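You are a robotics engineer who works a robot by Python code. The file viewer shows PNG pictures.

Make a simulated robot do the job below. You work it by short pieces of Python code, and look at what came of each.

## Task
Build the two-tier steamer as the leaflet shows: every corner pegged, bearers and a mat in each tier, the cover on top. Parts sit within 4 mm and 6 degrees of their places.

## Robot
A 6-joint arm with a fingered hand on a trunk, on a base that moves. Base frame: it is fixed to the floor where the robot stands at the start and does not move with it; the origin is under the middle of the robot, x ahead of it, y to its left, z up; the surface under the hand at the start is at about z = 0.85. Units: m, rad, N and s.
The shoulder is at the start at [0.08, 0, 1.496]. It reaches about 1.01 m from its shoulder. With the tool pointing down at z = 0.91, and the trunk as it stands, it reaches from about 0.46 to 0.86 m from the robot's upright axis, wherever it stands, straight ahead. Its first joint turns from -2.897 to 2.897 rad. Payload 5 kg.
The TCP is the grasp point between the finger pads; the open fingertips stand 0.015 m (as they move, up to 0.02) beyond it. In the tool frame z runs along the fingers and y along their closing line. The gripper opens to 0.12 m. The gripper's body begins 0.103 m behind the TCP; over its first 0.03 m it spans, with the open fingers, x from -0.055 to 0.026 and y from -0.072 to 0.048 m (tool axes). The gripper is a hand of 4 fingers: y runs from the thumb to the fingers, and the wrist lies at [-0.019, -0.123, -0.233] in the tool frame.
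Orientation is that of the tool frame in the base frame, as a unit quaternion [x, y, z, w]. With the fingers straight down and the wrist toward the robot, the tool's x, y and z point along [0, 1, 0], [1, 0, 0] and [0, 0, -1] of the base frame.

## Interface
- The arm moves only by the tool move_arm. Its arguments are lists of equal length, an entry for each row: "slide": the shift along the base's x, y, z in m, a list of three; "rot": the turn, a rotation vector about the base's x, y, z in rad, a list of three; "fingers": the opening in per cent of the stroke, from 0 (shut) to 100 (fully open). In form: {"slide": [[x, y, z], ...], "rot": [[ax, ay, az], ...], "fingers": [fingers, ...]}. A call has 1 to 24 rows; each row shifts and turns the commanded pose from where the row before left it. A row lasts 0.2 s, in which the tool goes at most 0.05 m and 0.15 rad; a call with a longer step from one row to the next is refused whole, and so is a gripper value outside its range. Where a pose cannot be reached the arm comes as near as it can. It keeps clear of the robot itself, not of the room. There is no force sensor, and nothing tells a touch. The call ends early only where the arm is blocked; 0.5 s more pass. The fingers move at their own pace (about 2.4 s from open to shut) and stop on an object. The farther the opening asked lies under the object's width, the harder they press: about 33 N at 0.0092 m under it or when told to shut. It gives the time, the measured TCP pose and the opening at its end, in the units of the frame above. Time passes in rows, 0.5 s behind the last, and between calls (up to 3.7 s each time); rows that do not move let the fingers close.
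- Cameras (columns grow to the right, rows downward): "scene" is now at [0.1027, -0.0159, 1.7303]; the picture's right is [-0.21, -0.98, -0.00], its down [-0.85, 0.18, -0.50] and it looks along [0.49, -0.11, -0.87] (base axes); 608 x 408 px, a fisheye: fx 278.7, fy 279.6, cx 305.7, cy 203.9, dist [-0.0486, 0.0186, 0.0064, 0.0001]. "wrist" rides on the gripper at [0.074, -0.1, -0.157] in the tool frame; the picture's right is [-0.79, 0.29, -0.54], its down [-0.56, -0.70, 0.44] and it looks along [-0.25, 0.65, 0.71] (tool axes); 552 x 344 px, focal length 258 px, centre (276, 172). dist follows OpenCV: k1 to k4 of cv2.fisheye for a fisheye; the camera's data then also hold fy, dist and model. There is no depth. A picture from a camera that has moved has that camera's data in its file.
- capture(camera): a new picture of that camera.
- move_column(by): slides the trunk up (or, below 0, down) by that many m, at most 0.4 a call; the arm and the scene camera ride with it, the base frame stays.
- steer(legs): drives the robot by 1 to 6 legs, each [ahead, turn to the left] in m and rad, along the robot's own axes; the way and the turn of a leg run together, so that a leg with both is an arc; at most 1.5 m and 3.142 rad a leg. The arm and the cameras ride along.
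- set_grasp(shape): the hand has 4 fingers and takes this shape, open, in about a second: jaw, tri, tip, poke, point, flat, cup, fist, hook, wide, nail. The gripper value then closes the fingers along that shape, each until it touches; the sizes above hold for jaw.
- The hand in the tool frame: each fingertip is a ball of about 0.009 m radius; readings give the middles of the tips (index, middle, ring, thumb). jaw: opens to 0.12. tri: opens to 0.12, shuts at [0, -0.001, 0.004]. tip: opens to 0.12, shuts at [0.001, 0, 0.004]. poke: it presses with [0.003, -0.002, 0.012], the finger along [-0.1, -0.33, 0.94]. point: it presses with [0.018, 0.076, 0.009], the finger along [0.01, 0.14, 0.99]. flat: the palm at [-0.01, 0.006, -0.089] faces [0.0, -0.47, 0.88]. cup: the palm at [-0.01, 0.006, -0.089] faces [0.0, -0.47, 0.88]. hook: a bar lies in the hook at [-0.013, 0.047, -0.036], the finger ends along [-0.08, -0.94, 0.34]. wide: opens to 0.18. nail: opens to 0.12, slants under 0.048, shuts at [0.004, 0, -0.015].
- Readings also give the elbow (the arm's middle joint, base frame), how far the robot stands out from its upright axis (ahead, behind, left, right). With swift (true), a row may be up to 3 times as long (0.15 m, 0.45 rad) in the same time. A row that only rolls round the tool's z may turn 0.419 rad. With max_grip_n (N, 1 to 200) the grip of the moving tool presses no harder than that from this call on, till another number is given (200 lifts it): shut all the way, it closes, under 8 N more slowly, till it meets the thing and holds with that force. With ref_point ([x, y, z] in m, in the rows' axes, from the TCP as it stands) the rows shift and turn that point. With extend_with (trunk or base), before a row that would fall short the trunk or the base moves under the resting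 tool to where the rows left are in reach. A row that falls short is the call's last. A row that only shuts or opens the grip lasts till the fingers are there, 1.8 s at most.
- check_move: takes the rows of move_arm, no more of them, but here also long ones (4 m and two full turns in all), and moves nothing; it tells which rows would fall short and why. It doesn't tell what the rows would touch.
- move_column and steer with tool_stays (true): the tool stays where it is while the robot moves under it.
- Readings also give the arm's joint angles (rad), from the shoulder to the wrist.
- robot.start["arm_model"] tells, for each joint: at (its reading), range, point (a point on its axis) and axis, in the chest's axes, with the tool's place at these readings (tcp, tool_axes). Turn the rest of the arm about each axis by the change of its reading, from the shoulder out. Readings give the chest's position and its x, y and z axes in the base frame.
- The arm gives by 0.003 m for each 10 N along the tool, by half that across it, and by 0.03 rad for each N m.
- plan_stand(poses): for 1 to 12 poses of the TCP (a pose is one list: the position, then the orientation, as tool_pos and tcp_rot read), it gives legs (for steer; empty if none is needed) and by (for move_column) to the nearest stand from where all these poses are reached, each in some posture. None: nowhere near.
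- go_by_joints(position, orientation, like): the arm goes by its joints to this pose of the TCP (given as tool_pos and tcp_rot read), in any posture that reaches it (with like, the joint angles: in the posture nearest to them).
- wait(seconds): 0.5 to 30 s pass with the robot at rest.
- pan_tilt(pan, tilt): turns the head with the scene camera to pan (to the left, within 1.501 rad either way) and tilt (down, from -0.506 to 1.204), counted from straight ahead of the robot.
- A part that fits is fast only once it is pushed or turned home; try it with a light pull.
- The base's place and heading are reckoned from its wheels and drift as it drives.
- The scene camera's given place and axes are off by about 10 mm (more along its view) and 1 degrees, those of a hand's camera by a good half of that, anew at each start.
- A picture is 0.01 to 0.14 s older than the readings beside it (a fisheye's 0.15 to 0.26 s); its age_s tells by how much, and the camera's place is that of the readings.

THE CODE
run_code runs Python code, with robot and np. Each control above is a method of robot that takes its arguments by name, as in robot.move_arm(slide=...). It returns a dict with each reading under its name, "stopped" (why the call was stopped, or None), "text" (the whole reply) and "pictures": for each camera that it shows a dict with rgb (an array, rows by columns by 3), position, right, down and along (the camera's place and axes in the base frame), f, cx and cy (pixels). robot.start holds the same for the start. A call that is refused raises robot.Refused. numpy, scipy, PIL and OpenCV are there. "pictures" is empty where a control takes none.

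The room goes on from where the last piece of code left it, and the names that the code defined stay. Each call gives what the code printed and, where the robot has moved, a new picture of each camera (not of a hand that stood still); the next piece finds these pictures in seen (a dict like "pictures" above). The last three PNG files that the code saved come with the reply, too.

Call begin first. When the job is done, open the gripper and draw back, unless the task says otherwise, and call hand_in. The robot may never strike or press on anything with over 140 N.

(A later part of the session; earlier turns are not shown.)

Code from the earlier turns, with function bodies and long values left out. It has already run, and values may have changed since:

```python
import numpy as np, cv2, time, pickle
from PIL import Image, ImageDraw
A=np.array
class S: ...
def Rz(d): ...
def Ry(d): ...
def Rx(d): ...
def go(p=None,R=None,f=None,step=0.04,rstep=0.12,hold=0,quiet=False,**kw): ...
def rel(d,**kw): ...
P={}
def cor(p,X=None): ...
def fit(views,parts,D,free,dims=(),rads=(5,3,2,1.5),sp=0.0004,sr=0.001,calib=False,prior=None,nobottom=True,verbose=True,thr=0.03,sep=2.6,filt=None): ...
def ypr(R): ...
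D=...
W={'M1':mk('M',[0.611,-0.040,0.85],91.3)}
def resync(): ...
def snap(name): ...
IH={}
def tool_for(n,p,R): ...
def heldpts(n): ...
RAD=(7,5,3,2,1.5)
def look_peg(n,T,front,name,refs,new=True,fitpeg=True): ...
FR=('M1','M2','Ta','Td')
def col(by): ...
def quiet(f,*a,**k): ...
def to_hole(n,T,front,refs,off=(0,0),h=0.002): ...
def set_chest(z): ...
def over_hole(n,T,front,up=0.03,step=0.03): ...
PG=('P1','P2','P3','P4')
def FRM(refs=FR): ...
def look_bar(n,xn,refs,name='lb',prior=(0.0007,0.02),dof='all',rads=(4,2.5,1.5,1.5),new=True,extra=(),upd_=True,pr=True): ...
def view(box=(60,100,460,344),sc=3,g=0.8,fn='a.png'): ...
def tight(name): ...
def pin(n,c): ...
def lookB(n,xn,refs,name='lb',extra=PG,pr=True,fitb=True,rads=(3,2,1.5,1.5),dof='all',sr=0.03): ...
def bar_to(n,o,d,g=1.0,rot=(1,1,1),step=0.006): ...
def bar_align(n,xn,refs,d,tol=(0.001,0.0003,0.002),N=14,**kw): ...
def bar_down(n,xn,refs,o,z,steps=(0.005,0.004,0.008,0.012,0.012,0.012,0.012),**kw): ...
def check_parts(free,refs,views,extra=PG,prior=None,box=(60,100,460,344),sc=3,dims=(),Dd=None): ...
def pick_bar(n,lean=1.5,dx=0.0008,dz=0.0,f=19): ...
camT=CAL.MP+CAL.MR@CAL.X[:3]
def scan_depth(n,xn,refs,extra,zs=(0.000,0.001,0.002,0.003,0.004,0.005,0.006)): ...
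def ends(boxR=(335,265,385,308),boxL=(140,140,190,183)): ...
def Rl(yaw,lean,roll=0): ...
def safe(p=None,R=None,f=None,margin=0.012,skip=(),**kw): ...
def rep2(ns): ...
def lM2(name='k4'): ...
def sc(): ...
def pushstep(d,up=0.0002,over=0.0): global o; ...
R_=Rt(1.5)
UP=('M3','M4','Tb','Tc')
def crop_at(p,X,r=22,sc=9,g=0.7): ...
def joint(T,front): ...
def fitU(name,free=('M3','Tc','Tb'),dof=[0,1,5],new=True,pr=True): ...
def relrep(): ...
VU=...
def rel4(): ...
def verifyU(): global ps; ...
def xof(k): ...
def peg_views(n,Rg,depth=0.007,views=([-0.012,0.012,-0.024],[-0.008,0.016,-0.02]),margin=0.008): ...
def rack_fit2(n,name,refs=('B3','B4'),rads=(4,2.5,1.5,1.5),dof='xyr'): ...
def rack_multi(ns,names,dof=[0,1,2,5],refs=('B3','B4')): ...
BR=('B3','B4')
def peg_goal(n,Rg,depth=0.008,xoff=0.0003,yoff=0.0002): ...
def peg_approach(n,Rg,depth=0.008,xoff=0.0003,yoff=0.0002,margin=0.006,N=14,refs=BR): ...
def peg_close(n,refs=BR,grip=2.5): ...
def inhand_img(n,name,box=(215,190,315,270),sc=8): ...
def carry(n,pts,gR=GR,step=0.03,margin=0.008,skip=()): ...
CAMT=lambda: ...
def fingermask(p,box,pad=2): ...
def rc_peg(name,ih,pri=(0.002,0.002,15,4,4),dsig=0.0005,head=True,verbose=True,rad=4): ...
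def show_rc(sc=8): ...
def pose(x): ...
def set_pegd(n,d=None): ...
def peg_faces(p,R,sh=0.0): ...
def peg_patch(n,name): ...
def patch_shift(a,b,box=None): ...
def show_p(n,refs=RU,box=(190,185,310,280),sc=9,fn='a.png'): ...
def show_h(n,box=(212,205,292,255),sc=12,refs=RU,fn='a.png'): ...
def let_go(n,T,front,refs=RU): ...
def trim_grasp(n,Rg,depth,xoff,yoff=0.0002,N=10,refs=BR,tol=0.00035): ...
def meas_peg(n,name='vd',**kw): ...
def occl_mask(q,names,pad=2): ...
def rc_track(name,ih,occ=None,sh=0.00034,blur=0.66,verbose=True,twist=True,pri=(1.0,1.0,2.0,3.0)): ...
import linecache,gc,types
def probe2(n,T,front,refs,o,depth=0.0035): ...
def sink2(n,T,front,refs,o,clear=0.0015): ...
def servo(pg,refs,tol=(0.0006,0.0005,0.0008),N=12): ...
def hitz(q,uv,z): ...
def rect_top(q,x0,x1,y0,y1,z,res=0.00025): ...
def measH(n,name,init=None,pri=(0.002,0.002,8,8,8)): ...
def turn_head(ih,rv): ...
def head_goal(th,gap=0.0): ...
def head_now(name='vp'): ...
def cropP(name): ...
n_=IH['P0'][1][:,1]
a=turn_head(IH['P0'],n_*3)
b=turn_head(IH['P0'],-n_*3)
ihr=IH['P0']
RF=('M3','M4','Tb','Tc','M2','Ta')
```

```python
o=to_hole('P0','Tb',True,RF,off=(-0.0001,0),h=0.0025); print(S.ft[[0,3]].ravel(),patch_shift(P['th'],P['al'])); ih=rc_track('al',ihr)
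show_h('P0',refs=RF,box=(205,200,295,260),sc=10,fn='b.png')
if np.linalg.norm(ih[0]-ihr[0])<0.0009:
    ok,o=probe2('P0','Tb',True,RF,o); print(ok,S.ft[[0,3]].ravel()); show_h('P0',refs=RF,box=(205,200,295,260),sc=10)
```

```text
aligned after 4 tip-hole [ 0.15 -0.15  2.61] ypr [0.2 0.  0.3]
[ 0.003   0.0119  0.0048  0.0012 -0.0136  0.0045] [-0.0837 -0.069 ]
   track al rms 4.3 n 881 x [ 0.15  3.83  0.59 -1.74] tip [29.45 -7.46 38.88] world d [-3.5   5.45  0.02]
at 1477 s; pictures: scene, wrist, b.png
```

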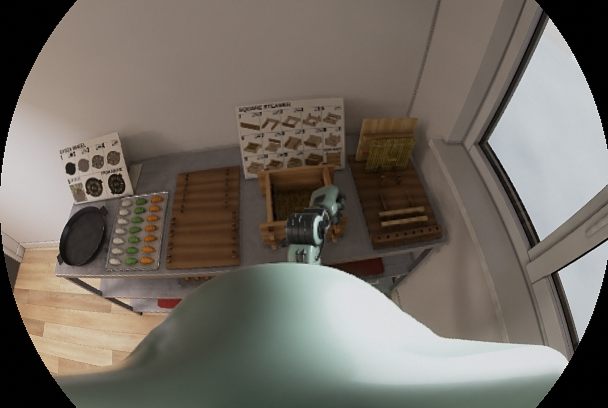

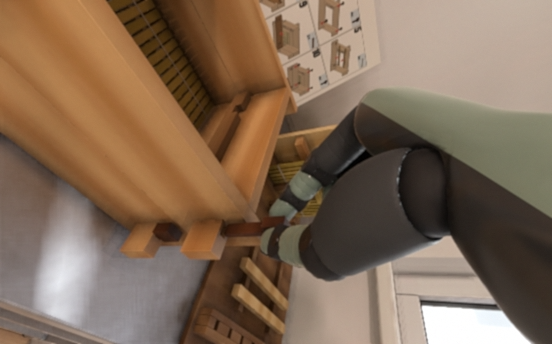

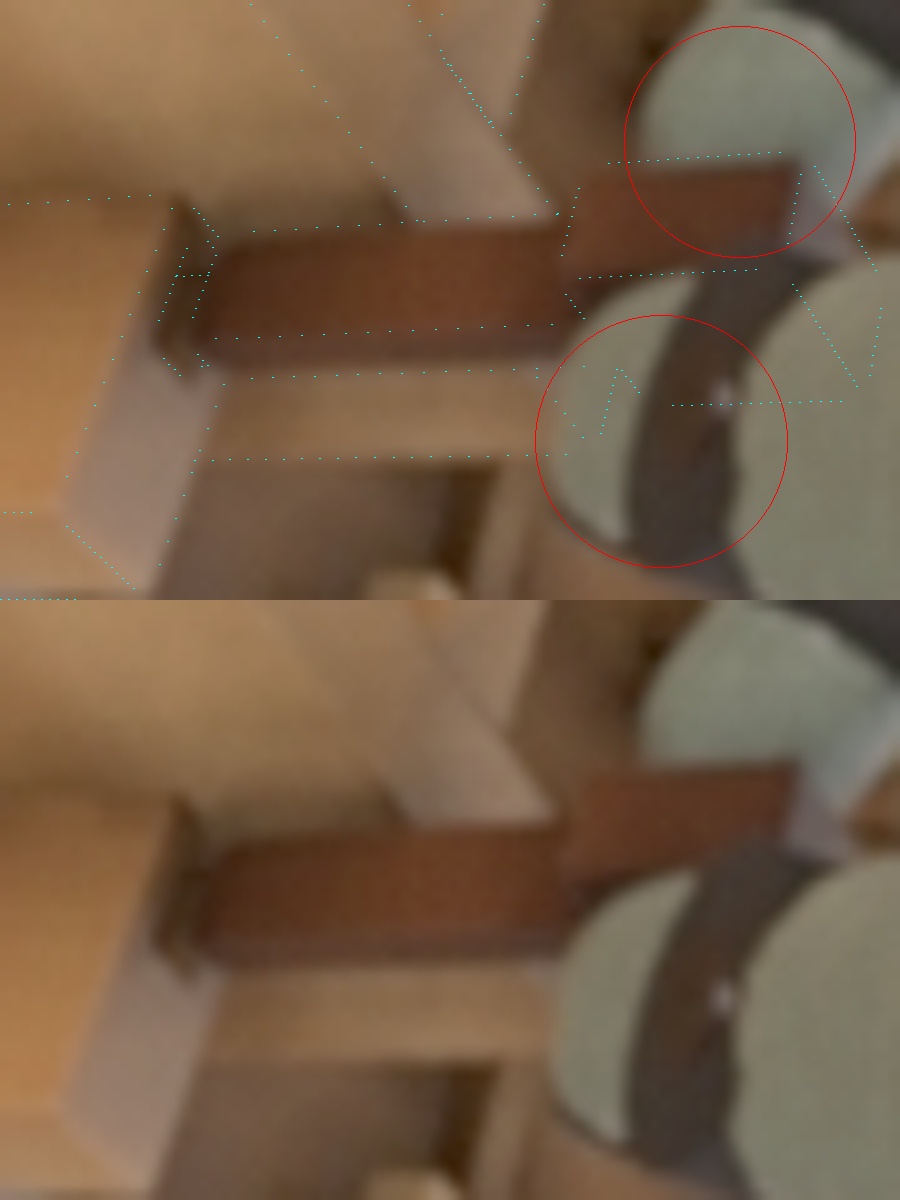

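```python
ok,o=probe2('P0','Tb',True,RF,o); print(ok,S.ft[[0,3]].ravel()); show_h('P0',refs=RF,box=(205,200,295,260),sc=10)
```

```text
down: tip-hole [ 0.2  -0.31 -0.34] shift [ 0.02 -0.04] w 0.0025
   down: tip-hole [ 0.24 -0.39 -1.54] shift [-0.11  0.05] w 0.0025
   down: tip-hole [-0.3  -0.03 -2.42] shift [-0.04  0.02] w 0.0025
   down: tip-hole [-0.03 -0.15 -2.59] shift [-0.11 -0.01] w 0.0025
   down: tip-hole [-0.48 -0.18 -4.31] shift [-0.12 -0.03] w 0.0025
True [ 0.003   0.0119  0.0048  0.0012 -0.0136  0.0045]
at 1480 s; pictures: scene, wrist, a.png
```

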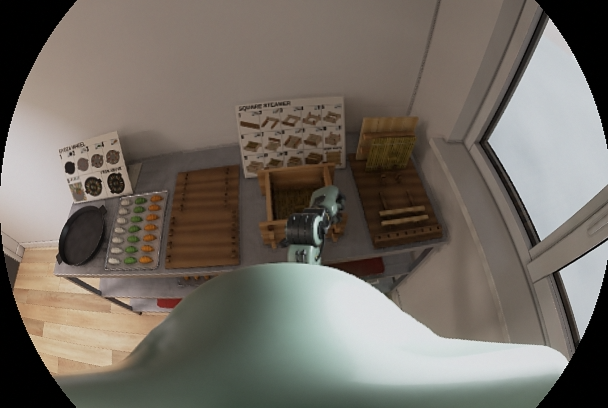

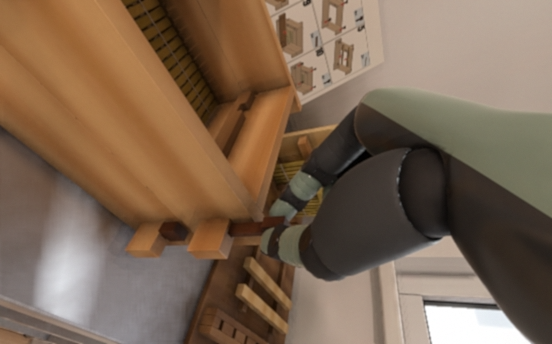

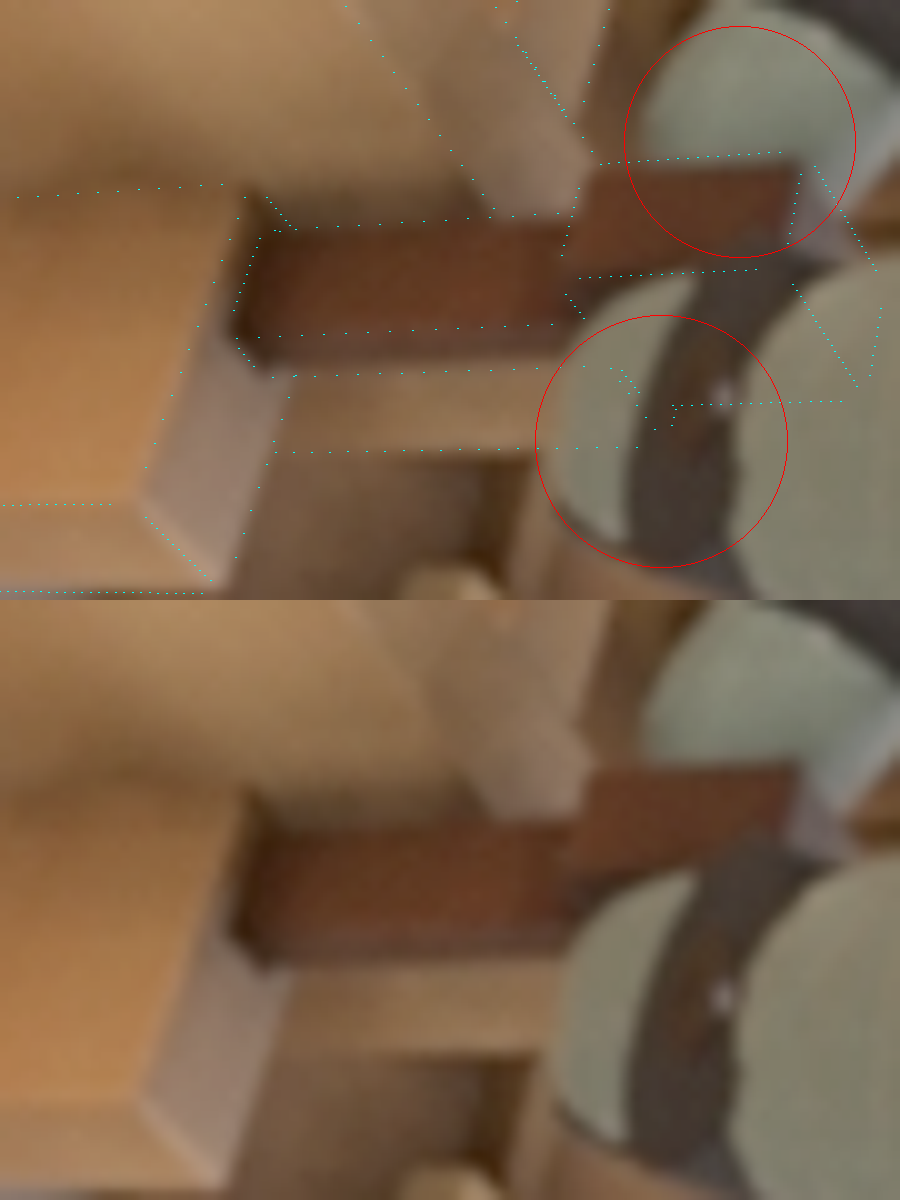

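```python
o=sink2('P0','Tb',True,RF,o,clear=0.002)
if o['d'][2]<-0.009:
    let_go('P0','Tb',True,RF); show_h('P0',refs=RF,box=(170,195,290,265),sc=8); Image.open('a.png').save('c.png')
    rel([0,0,0.03],step=0.015,hold=1,quiet=True); safe(A([0.45,-0.12,1.06]),R_,quiet=True)
    PU=('P0','P5','P6','P7')
    ps=quiet(check_parts,{k:[0,1,5] for k in UP},FR,VU,extra=PG+PU,prior={k:(0.003,0.02) for k in UP},box=(0,0,552,344),sc=2); print(np.median(abs(fit.e))); rep2(UP)
```

```text
sink: tip-hole [-0.48 -0.18 -4.31] finger over board 11.4
   sink: tip-hole [-0.08 -0.3  -7.54] finger over board 8.1
   sink: tip-hole [ -0.29  -0.23 -10.56] finger over board 5.1
   sink: tip-hole [ -0.24  -0.35 -13.64] finger over board 2.1
0.2309970437372684
   M3 [104.96   1.03  70.  ] yaw -0.04
   M4 [-105.16   -1.02   70.  ] yaw 0.04
   Tb [  -0.18 -105.21   70.  ] yaw 0.37
   Tc [  0.2  105.09  70.  ] yaw 0.44
at 1497 s; pictures: scene, wrist, c.png, a.png
```

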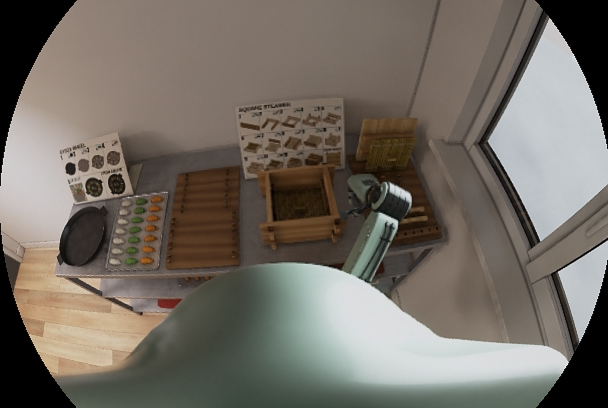

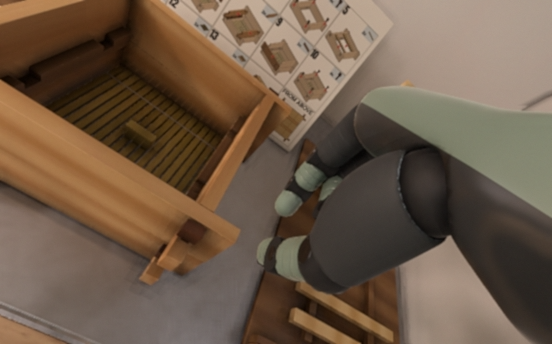

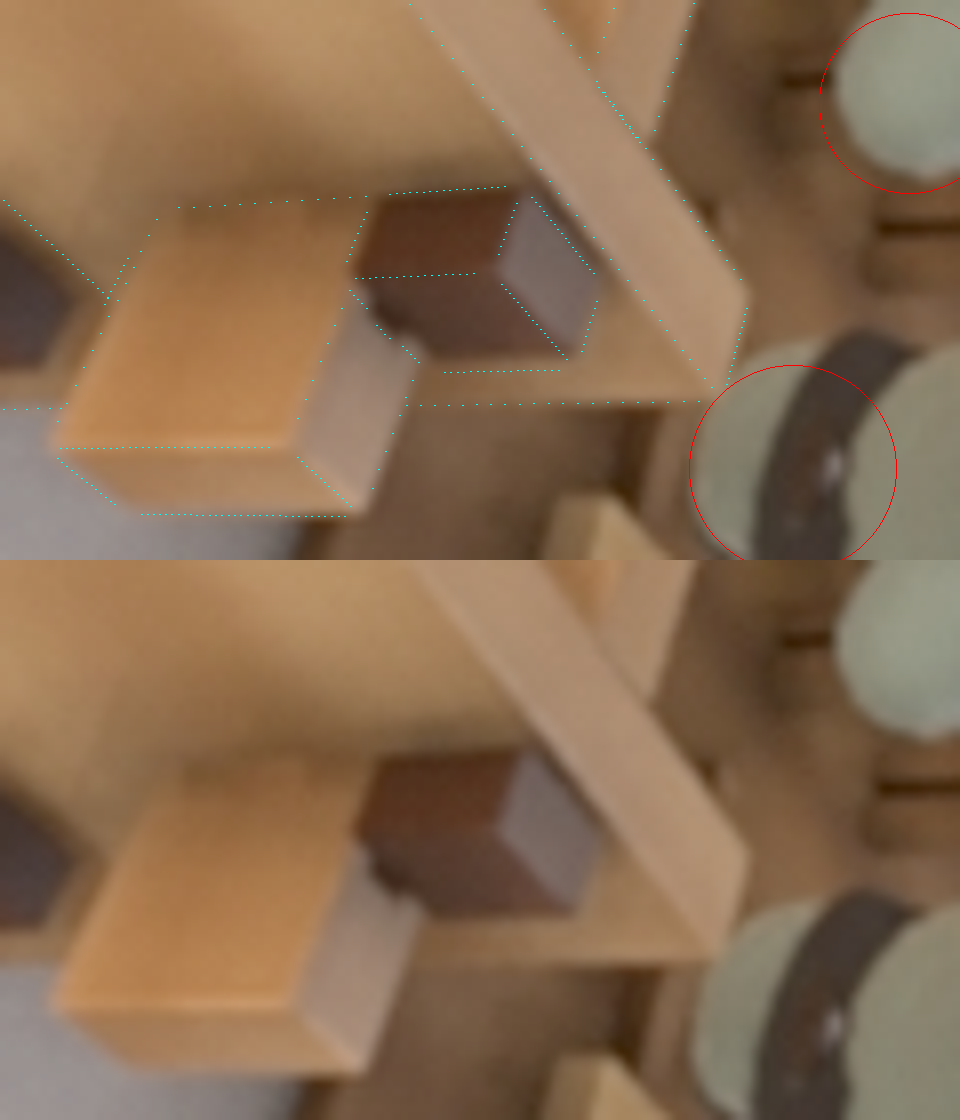

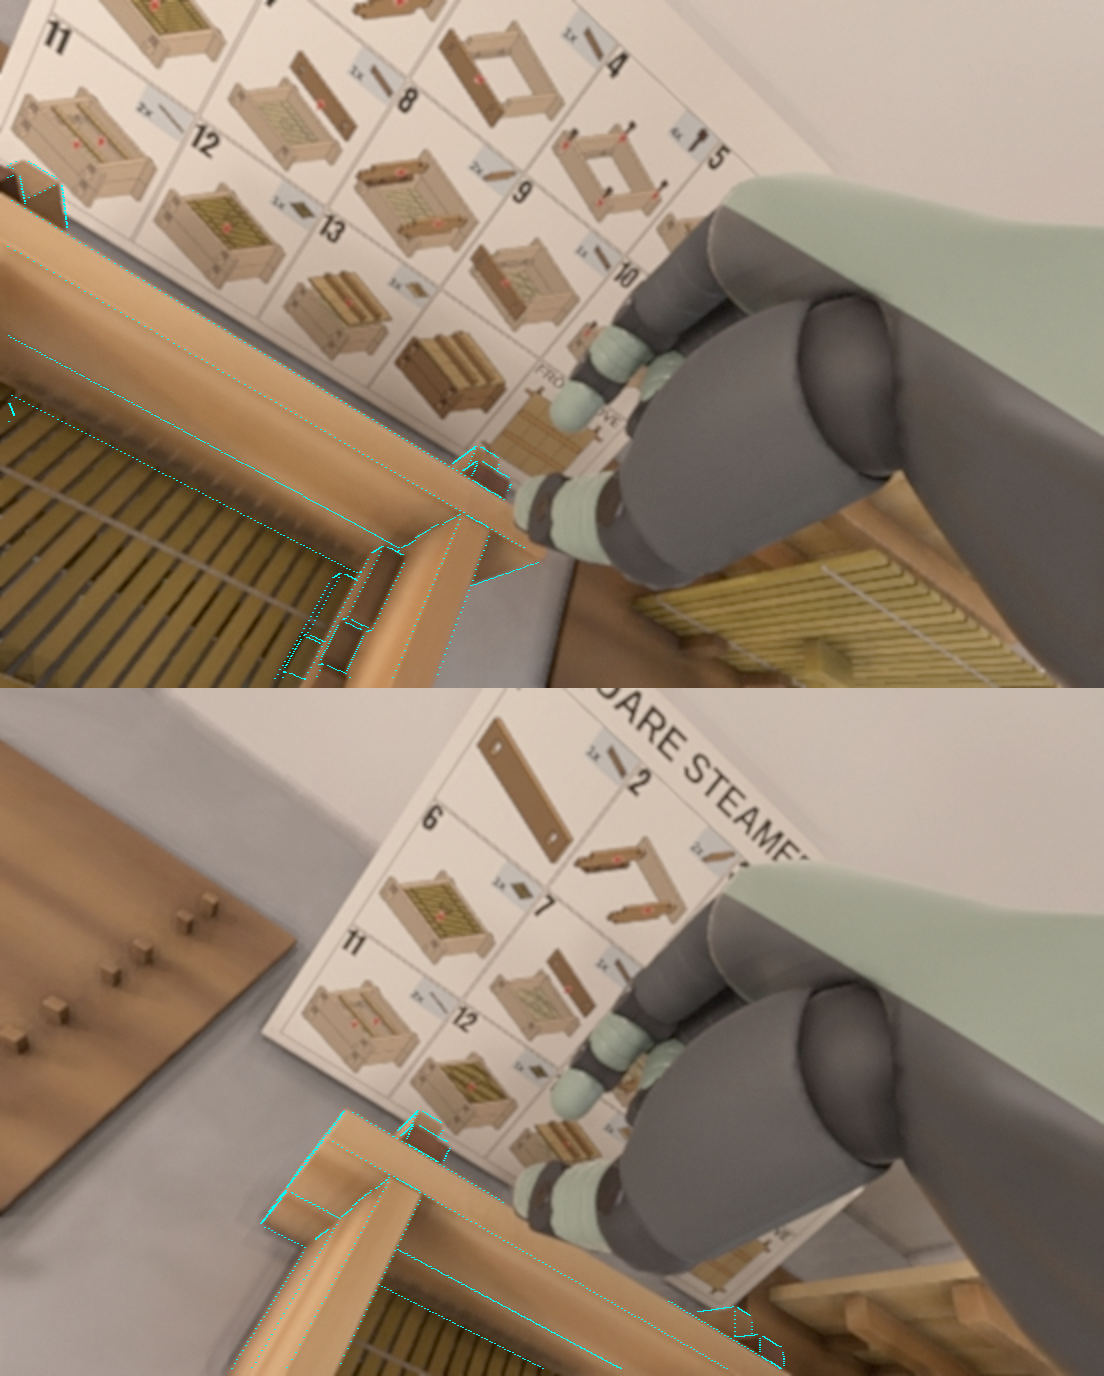

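```python
_FRM0=FRM
UPR=('M3','M4','Tb','Tc')
def FRM(refs=FR):
    if tuple(refs[:4])==UPR and getattr(S,'xn',None) is not None:
        def nt(k): ex=W[k]['R'][:,0]; ex=ex*np.sign(ex[0]); return W[k]['p']+ex*S.xn
        a,b=nt('Tc'),nt('Tb'); Rm=Rz(np.degrees(np.arctan2((a-b)[1],(a-b)[0]))-90); return (a+b)/2-Rm@A([S.xn,0,0]),Rm
    return _FRM0(refs)
safe(A([0.46,-0.38,1.0]),R_,f=19,quiet=True); set_chest(1.43); go(hold=2,quiet=True); col(-0.004); resync()
vs=[]
for i,p in enumerate(([0.46,-0.47,0.95],[0.50,-0.46,0.94],[0.47,-0.43,0.93])):
    safe(A(p),Rl(1.5,0,-8),hold=2,quiet=True,margin=0.006); snap('u%d'%i); tight('u%d'%i); vs.append(cor('u%d'%i))
Wb={k:W[k] for k in BR}; ps=fit(vs,Wb,D,{'B3':[0,1,5],'B4':[0,1,5]},rads=RAD,sp=0.001,sr=0.0012,prior={k:(0.003,0.02) for k in Wb}); print(np.round(fit.dv[:,:3]*1e3,1))
pick_bar('B4',lean=2.0)
```

```text
chest [-0.1202, -0.0007, 1.4325] elbow [0.1148, -0.1647, 1.0915]
t 1500.5 p [ 0.4603 -0.378   0.9979] err mm [ 0.3  2.  -2.1] rot err deg [-0.13  0.    0.44] w 0.0224
fit: n 700 med|e| 0.14 px inl 1.00
   B3 p [ 424.7 -430.3  872. ] ypr [91.91  0.    0.  ] sd [0.6 0.6 0. ] [0.   0.   0.08] n 347
   B4 p [ 466.9 -429.   872. ] ypr [91.92  0.    0.  ] sd [0.6 0.6 0. ] [0.  0.  0.1] n 353
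[[-0.1  0.3  1.4]
 [ 0.  -0.1  1.5]
 [-0.  -0.1  1.3]]
   at [0.9 0.8 0.1] 5
   down [ 0.1 -0.8  0.4]
   w 0.0155 [ 0.0024  0.0163  0.0048 -0.0008 -0.0144  0.0032] centre in hand [ 1.8 -0.   4.2]
   w 0.0155
at 1516 s; pictures: scene, wrist
```

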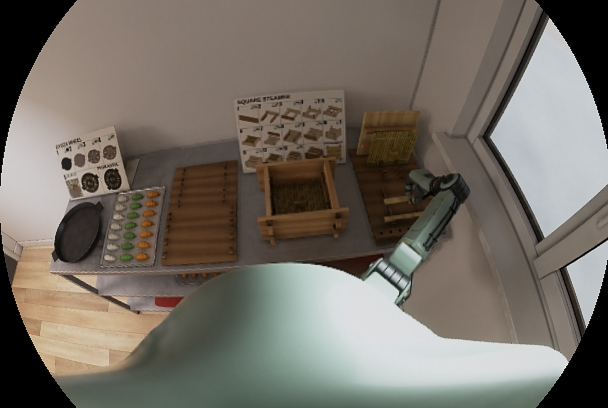

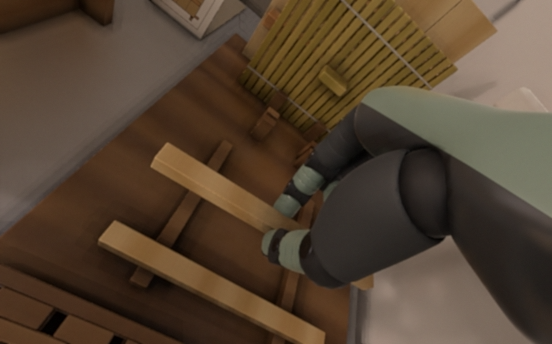

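```python
S.held=heldpts('B4'); S.xn=0.05
safe(S.cp+[0.01,0.07,0.11],S.cR,step=0.02,hold=1,quiet=True,margin=0.006)
set_chest(1.50); go(hold=2,quiet=True); col(-0.004); resync()
c,Rm=FRM(UPR); print(c,ypr(Rm))
tp,tR=tool_for('B4',c+Rm@A([0.035,0,0.115]),Rm@Rz(90)); safe(tp,tR,step=0.03,hold=1,margin=0.006,quiet=True)
tp,tR=tool_for('B4',c+Rm@A([0.035,0,0.085]),Rm@Rz(90)); safe(tp,tR,step=0.015,hold=2,margin=0.004,quiet=True)
EX=FR+PG+PU; W['A1_']=None; W.pop('A1_')
S.pinc=A([S.pinc[0],0.001,S.pinc[2]])
o=lookB('B4',0.05,UPR,rads=RAD,sr=0.12,extra=EX); o=lookB('B4',0.05,UPR,rads=RAD,sr=0.08,extra=EX); view((130,110,400,320),4); print(S.ft[[0,3]])
scan_depth('B4',0.05,UPR,EX)
```

```text
chest [-0.1196, 0.0009, 1.4986] elbow [0.1187, -0.1569, 1.1547]
t 1519.1 p [ 0.4746 -0.3602  1.0425] err mm [-2.1  1.9 -1.7] rot err deg [ 0.37 -0.02 -0.13] w 0.0155
[ 0.51   -0.0433  0.9207] [1.4335 0.     0.    ]
   lb med 0.23/0.18 111 L [-17.64   0.33  73.3 ] R [-12.15   0.41  74.29] ypr [1.62 0.29 7.92] in hand [ 1.8  1.  10.1] w 0.0155
   lb med 0.23/0.29 102 L [-18.38   0.28  74.02] R [-12.99   0.35  73.8 ] ypr [ 1.59 -0.06 13.25] in hand [ 1.7  0.2 10. ] w 0.0155
[[ 0.0024  0.0163  0.0048]
 [-0.0008 -0.0144  0.0032]]
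0.0 [ 1.5 -0.1  0.3] 53.9 [ 2.99 -1.71 18.49] [-18.26   0.17  77.85]
0.001 [1.6 0.2 0.9] 61.4 [ 2.76 -1.44 18.65] [-17.95   0.24  77.3 ]
0.002 [1.7 0.6 1.8] 59.5 [ 2.45 -1.09 16.47] [-17.25   0.33  76.34]
0.003 [1.9 1.2 2.7] 62.0 [ 2.08 -0.46 13.85] [-16.36   0.47  75.35]
0.004 [0.6 1.9 3.8] 71.1 [ 2.2  -0.48  8.05] [-15.03  -0.82  74.2 ]
0.005 [0.8 2.6 4.9] 95.8 [1.68 0.31 6.43] [-14.1   -0.64  73.12]
0.006 [1.1 3.2 5.7] 85.3 [1.26 0.95 5.91] [-13.48  -0.47  72.26]
at 1524 s; pictures: scene, wrist, a.png
```

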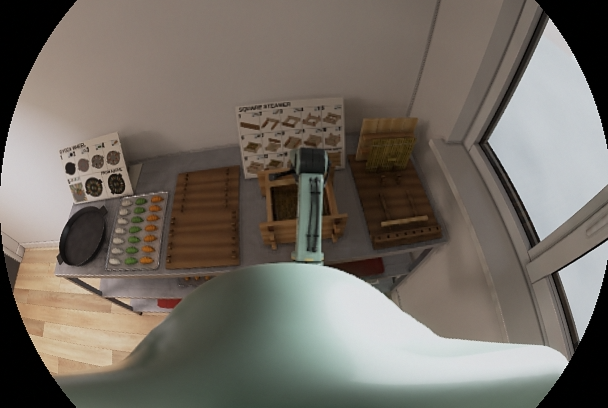

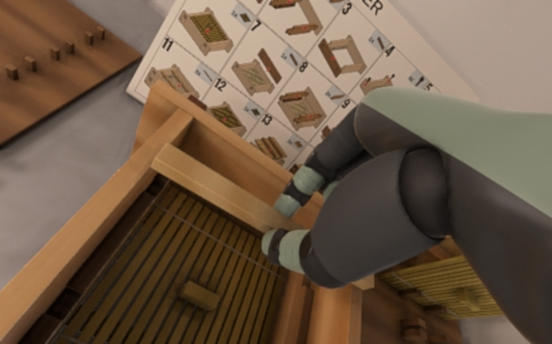

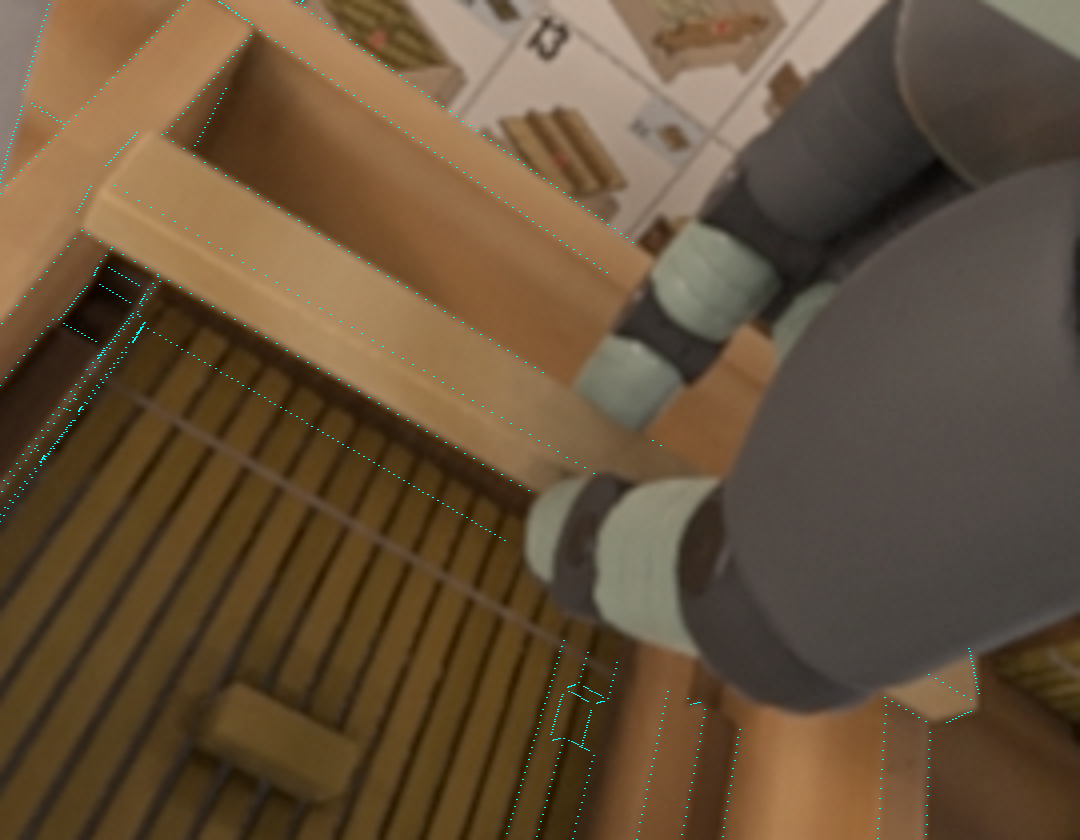

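```python
S.pinc=A([0.0008,0.0025,0.0048]); pin('B4',S.pinc)
o=look_bar('B4',0.05,UPR,'lb',prior=(0.0006,0.1),extra=EX,new=False,rads=(3,2,1.5,1.5)); print(IH['B4'][0]+IH['B4'][1]@A([0,0,0.006]))
scan_depth('B4',0.05,UPR,EX,zs=(0.0055,0.005,0.0045,0.004,0.0035))
pin('B4',S.pinc); o=look_bar('B4',0.05,UPR,'lb',prior=(0.0004,0.1),extra=EX,new=False,rads=(3,2,1.5,1.5)); view((130,110,400,320),4); Image.open('a.png').save('b.png'); ends(boxR=(340,258,390,301),boxL=(142,137,192,180))
```

```text
lb med 0.23/0.08 123 L [-17.01  -0.77  72.79] R [-11.12  -0.67  73.59] ypr [1.74 0.23 5.84] in hand [ 0.7  1.8 10.7] w 0.0155
[0.0007 0.0026 0.0048]
0.0055 [0.9 3.  5.4] 87.0 [1.46 0.66 5.54] [-13.65  -0.6   72.61]
0.005 [0.8 2.8 5. ] 90.3 [1.64 0.38 5.58] [-13.9   -0.68  72.98]
0.0045 [0.7 2.5 4.6] 90.4 [1.83 0.11 5.77] [-14.17  -0.75  73.38]
0.004 [0.6 2.3 4.2] 85.7 [ 2.02 -0.18  5.97] [-14.46  -0.82  73.79]
0.0035 [0.5 2.  3.7] 78.1 [ 2.22 -0.48  6.19] [-14.76  -0.89  74.22]
   lb med 0.23/0.09 122 L [-17.07  -0.76  72.84] R [-11.15  -0.66  73.58] ypr [1.75 0.22 6.06] in hand [ 0.7  1.8 10.7] w 0.0155
at 1524 s; pictures: b.png, a.png
```

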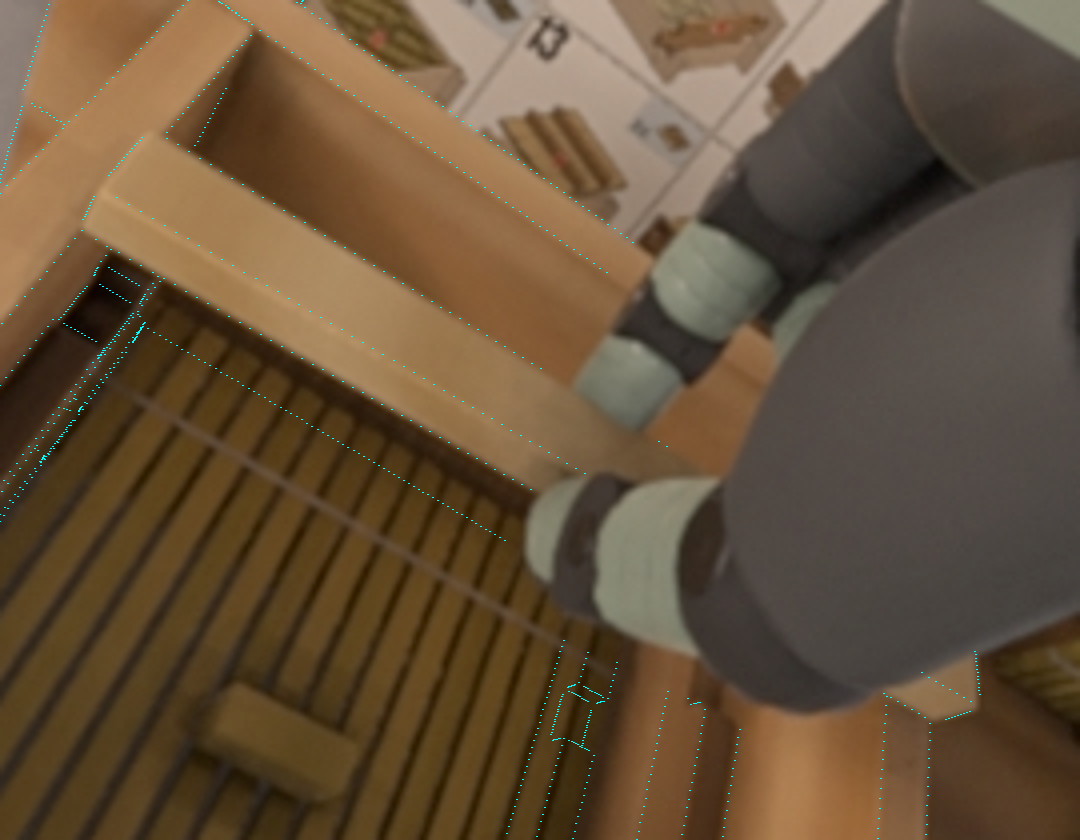

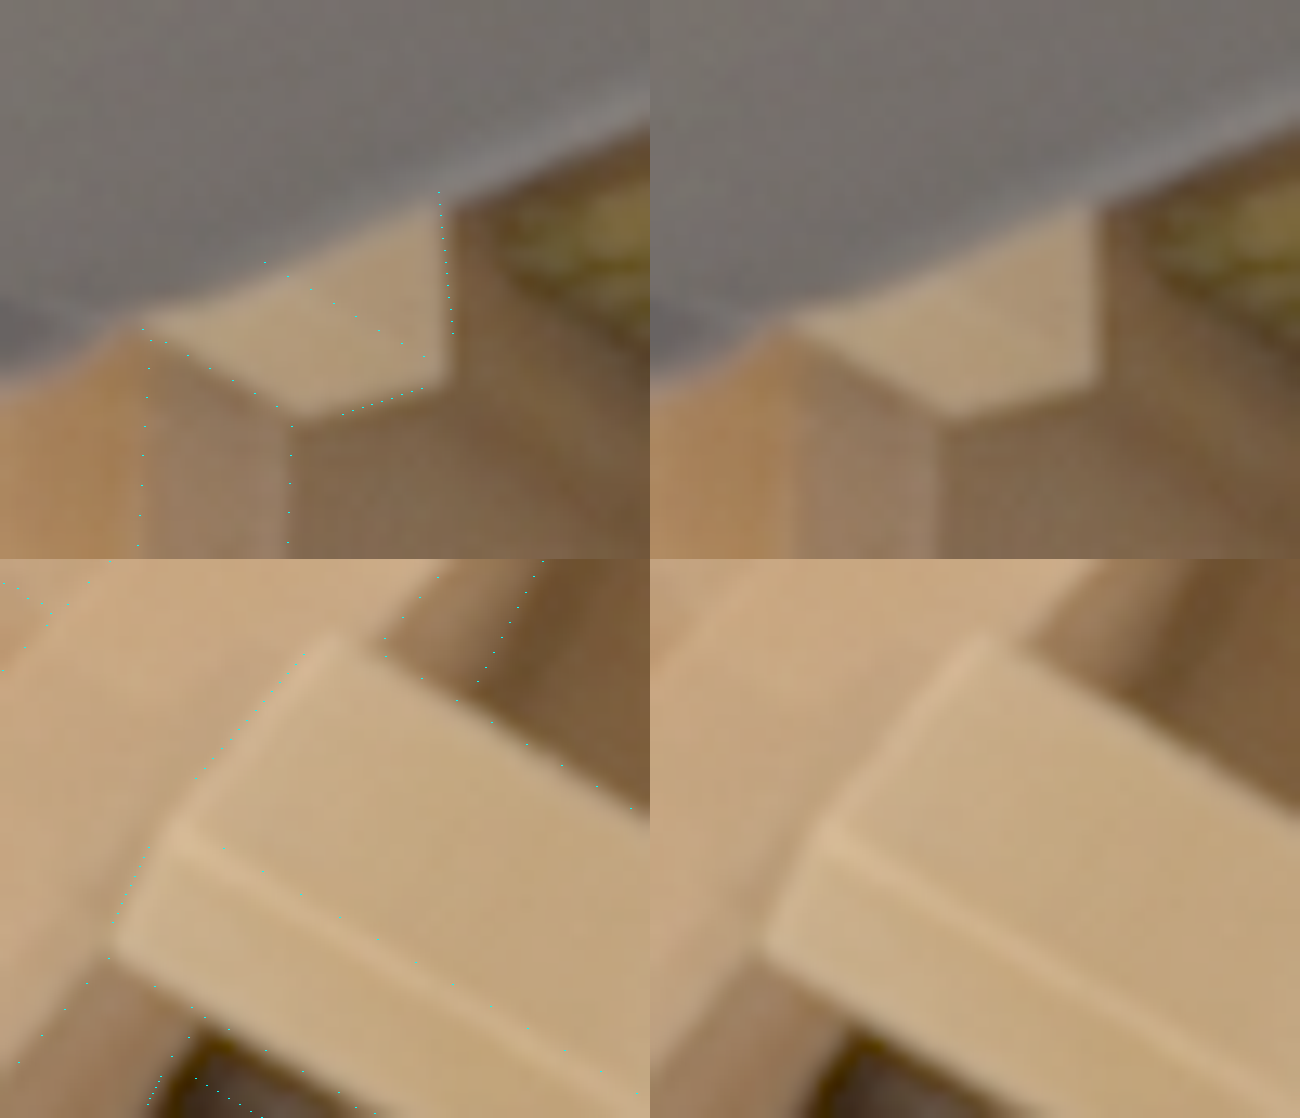

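```python
b=W['B4']; y_,p_,r_=ypr(b['R']); Rn=Rz(y_)@Ry(p_)@Rx(2.5); IH['B4']=(IH['B4'][0],S.tR.T@Rn); DOF=[0,1,2,3,5]
for z in (0.004,0.0045,0.005,0.0055):
    ry=(S.pinc-camT)/(S.pinc-camT)[2]; cc=S.pinc+ry*(z-S.pinc[2]); pin('B4',cc); o=look_bar('B4',0.05,UPR,'lb',prior=(0.0005,0.1),dof=DOF,extra=EX,new=False,rads=(2,1.5,1.5),pr=False)
    print(z,np.round((IH['B4'][0]+IH['B4'][1]@A([0,0,0.006]))*1e3,2),round((np.exp(-(fit.e/0.3)**2)).sum(),1),np.round(o['a'],2),np.round(o['d']*1e3,2))
pin('B4',S.pinc); o=look_bar('B4',0.05,UPR,'lb',prior=(0.0005,0.1),dof=DOF,extra=EX,new=False,rads=(2,1.5,1.5)); S.pinc=IH['B4'][0]+IH['B4'][1]@A([0,0,0.006]); print(S.pinc)
KW=dict(extra=EX,dof=DOF,rads=(2.5,1.5,1.5))
bar_to('B4',o,[-0.013,0,0.068]); o=lookB('B4',0.05,UPR,**KW)
bar_to('B4',o,[-0.013,0,0.064]); o=lookB('B4',0.05,UPR,**KW)
o=bar_align('B4',0.05,UPR,[-0.013,0,0.063],tol=(0.002,0.00025,0.0015),**KW); ends(boxR=(340,258,390,301),boxL=(142,137,192,180)); print(S.R[:,2])
```

```text
Traceback (most recent call last):
  File "code295", line 3, in <module>
    ry=(S.pinc-camT)/(S.pinc-camT)[2]; cc=S.pinc+ry*(z-S.pinc[2]); pin('B4',cc); o=look_bar('B4',0.05,UPR,'lb',prior=(0.0005,0.1),dof=DOF,extra=EX,new=False,rads=(2,1.5,1.5),pr=False)
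                                                                                   ~~~~~~~~^^^^^^^^^^^^^^^^^^^^^^^^^^^^^^^^^^^^^^^^^^^^^^^^^^^^^^^^^^^^^^^^^^^^^^^^^^^^^^^^^^^^^^^^^^^^
  File "code133", line 14, in look_bar
    q,Wr=cam_from(name,refs,n,extra)
         ~~~~~~~~^^^^^^^^^^^^^^^^^^^
  File "code133", line 7, in cam_from
    q=fit([q0],Wr,D,{k:'' for k in refs},rads=RAD,sp=sp,sr=sr,verbose=False)[0]; med=np.median(abs(fit.e)); dv=fit.dv[0].copy()
      ~~~^^^^^^^^^^^^^^^^^^^^^^^^^^^^^^^^^^^^^^^^^^^^^^^^^^^^^^^^^^^^^^^^^^^
TypeError: list indices must be integers or slices, not str
at 1524 s; pictures: none, as the robot has not moved
```

```python
cs={int(k[4:]):''.join(v[2]) for k,v in linecache.cache.items() if str(k).startswith('code') and len(v)>2}
import re
for i in sorted(cs):
    for l in cs[i].split('\n'):
        if re.search(r'\bDOF(\[[^\]]*\])?\s*=[^=]|DOF\.update',l) and i<294: print(i,l[:400])
```

```text
18 DOF={'xyr':[0,1,5],'xyzr':[0,1,2,5],'all':[0,1,2,3,4,5],'z':[2],'':[]}
130 DOF['xyzpr']=[0,1,2,3,5]
160 DOF['xyz']=[0,1,2]
at 1524 s; pictures: none, as the robot has not moved
```

```python
DOF={'xyr':[0,1,5],'xyzr':[0,1,2,5],'all':[0,1,2,3,4,5],'z':[2],'':[],'xyzpr':[0,1,2,3,5],'xyz':[0,1,2]}
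for z in (0.004,0.0045,0.005,0.0055):
    ry=(S.pinc-camT)/(S.pinc-camT)[2]; cc=S.pinc+ry*(z-S.pinc[2]); pin('B4',cc); o=look_bar('B4',0.05,UPR,'lb',prior=(0.0005,0.1),dof='xyzpr',extra=EX,new=False,rads=(2,1.5,1.5),pr=False)
    print(z,np.round((IH['B4'][0]+IH['B4'][1]@A([0,0,0.006]))*1e3,2),round((np.exp(-(fit.e/0.3)**2)).sum(),1),np.round(o['a'],2),np.round(o['d']*1e3,2))
pin('B4',S.pinc); o=look_bar('B4',0.05,UPR,'lb',prior=(0.0005,0.1),dof='xyzpr',extra=EX,new=False,rads=(2,1.5,1.5)); S.pinc=IH['B4'][0]+IH['B4'][1]@A([0,0,0.006]); print(S.pinc)
KWB=dict(extra=EX,dof='xyzpr',rads=(2.5,1.5,1.5))
bar_to('B4',o,[-0.013,0,0.068]); o=lookB('B4',0.05,UPR,**KWB)
bar_to('B4',o,[-0.013,0,0.064]); o=lookB('B4',0.05,UPR,**KWB)
o=bar_align('B4',0.05,UPR,[-0.013,0,0.063],tol=(0.002,0.00025,0.0015),**KWB); ends(boxR=(340,258,390,301),boxL=(142,137,192,180)); print(S.R[:,2])
```

```text
0.004 [0.64 2.22 4.14] 67.3 [ 2.06 -0.18  2.48] [-14.14  -0.78  73.8 ]
0.0045 [0.71 2.48 4.56] 74.3 [1.86 0.1  2.49] [-13.87  -0.73  73.39]
0.005 [0.78 2.72 4.97] 77.5 [1.68 0.37 2.51] [-13.62  -0.69  73.  ]
0.0055 [0.86 2.95 5.36] 76.7 [1.5  0.65 2.52] [-13.37  -0.64  72.61]
   lb med 0.23/0.10 123 L [-16.7   -0.76  72.72] R [-10.74  -0.67  73.59] ypr [1.76 0.26 2.5 ] in hand [ 0.7  2.2 10.8] w 0.0155
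[0.0007 0.0026 0.0048]
   lb med 0.23/0.19 119 L [-11.16  -1.1   69.44] R [-15.57  -1.04  68.26] ypr [-1.3  -0.35 -0.12] in hand [ 0.9  1.9 10.9] w 0.0163
   lb med 0.23/0.19 119 L [-13.07  -0.3   63.95] R [-13.09  -0.3   63.91] ypr [-0.   -0.01 -0.06] in hand [ 1.   1.9 10.9] w 0.0163
   aligned 3 L [-16.47  -0.22  61.78] R [-9.86 -0.09 63.73] ypr [1.95 0.57 0.03]
[ 0.0763  0.0061 -0.9971]
at 1528 s; pictures: scene, wrist, a.png
```

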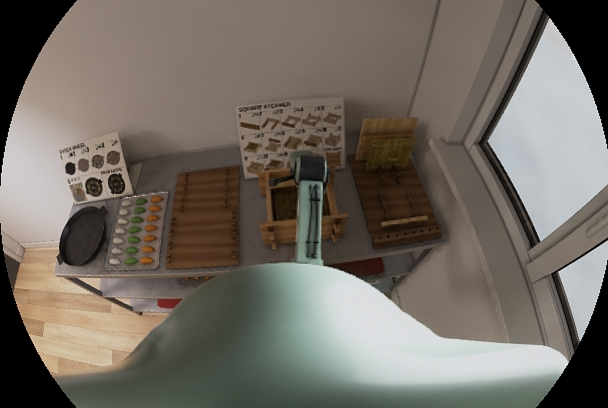

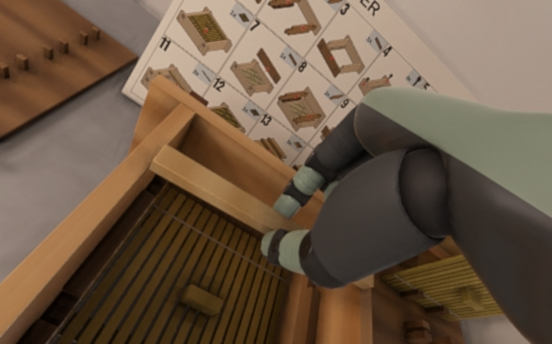

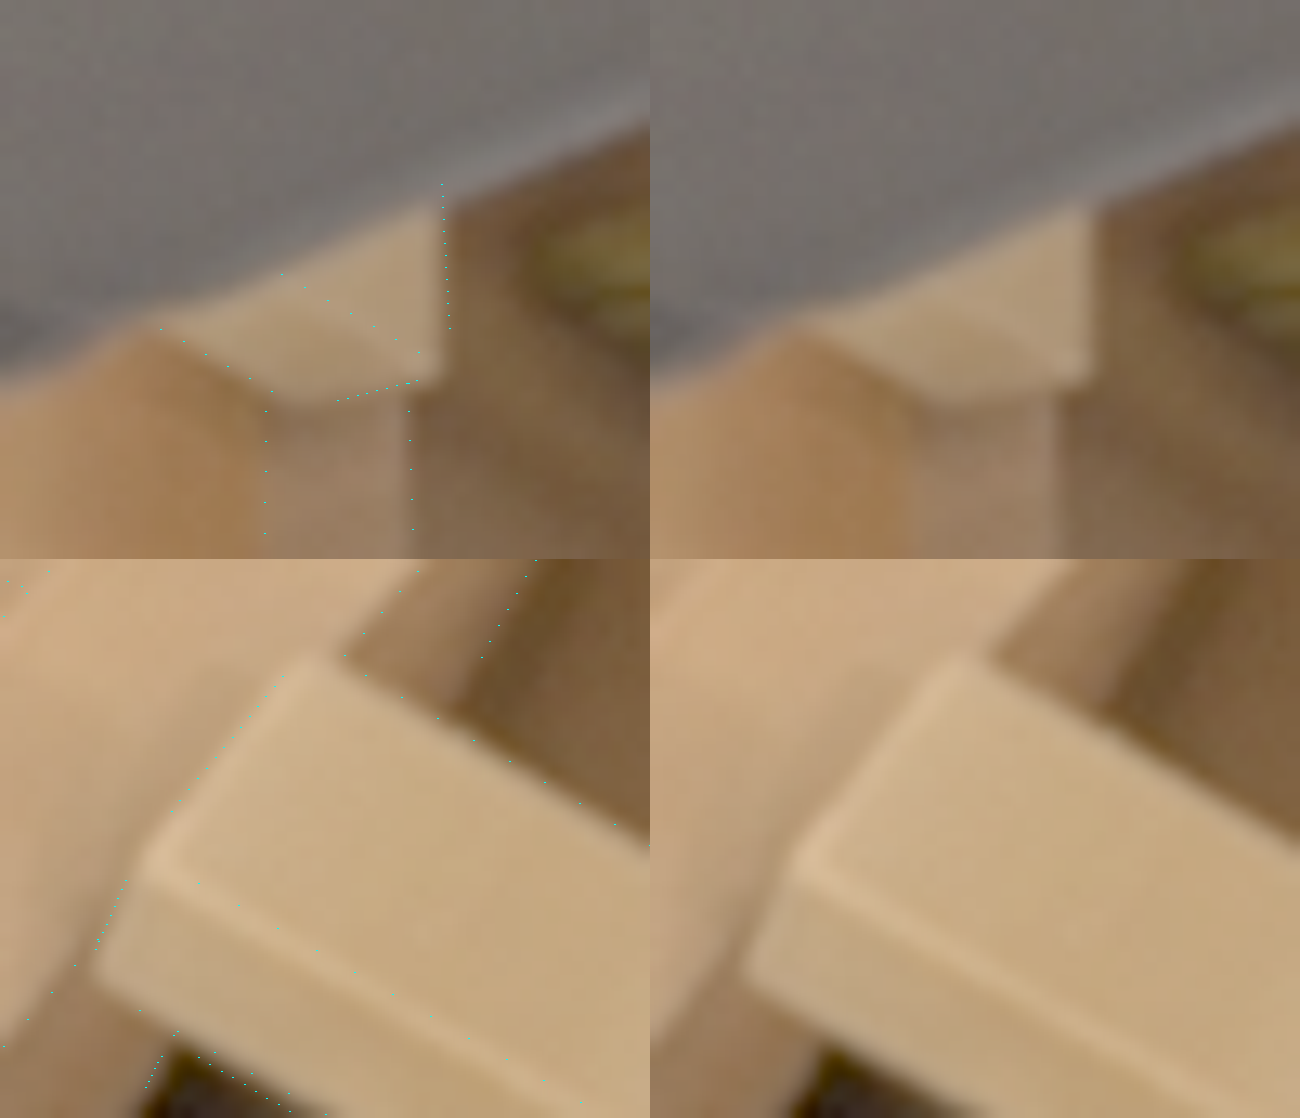

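```python
def bar_ready(n,xn,d,tol,N=6,ytol=0.7):
    o=lookB(n,xn,UPR,**KWB)
    for i in range(N):
        if abs(o['a'][0])>ytol or abs(o['a'][1])>0.6: bar_to(n,o,d,rot=(0.8,0.0,0.9),step=0.003)
        o=bar_align(n,xn,UPR,d,tol=tol,N=6,**KWB)
        if abs(o['a'][0])<ytol and abs(o['a'][1])<0.7 and (np.abs(o['d']-A(d))<A(tol)*1.1).all(): return True,o
    return False,o
ok,o=bar_ready('B4',0.05,[-0.013,0,0.063],(0.002,0.00028,0.0015))
if ok: o=bar_down('B4',0.05,UPR,o,0.014,**KWB)
view((130,110,400,320),4)
```

```text
lb med 0.24/0.24 103 L [-16.49  -0.24  61.8 ] R [-9.85 -0.12 63.73] ypr [1.96 0.57 0.03] in hand [ 0.7  1.8 11. ] w 0.0156
   aligned 1 L [-13.44  -0.18  62.26] R [-11.6   -0.17  62.6 ] ypr [ 0.54  0.1  -0.08]
   lb med 0.24/0.31 95 L [-13.06  -0.23  57.12] R [-11.73  -0.22  58.95] ypr [ 0.39  0.54 -0.09] in hand [ 0.7  2.  10.9] w 0.0156
   lb med 0.23/0.22 105 L [-13.47  -0.28  53.52] R [-11.49  -0.27  53.56] ypr [ 0.59  0.01 -0.1 ] in hand [ 0.6  1.9 11. ] w 0.0156
   lb med 0.20/0.22 99 L [-13.02  -0.23  46.62] R [-12.13  -0.22  45.14] ypr [ 0.26 -0.44 -0.16] in hand [ 0.6  1.9 10.9] w 0.0145
   lb med 0.25/0.22 110 L [-11.83  -0.03  35.03] R [-13.54  -0.01  32.91] ypr [-0.5  -0.63 -0.19] in hand [ 0.7  2.  10.9] w 0.014
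   lb med 0.23/0.22 110 L [-11.87  -0.14  23.57] R [-14.01  -0.12  21.75] ypr [-0.63 -0.54 -0.16] in hand [ 0.7  2.1 10.9] w 0.014
   lb med 0.24/0.20 114 L [-11.99  -0.14  14.61] R [-14.09  -0.12  12.67] ypr [-0.62 -0.58 -0.08] in hand [ 0.6  2.  10.9] w 0.014
at 1534 s; pictures: scene, wrist, a.png
```

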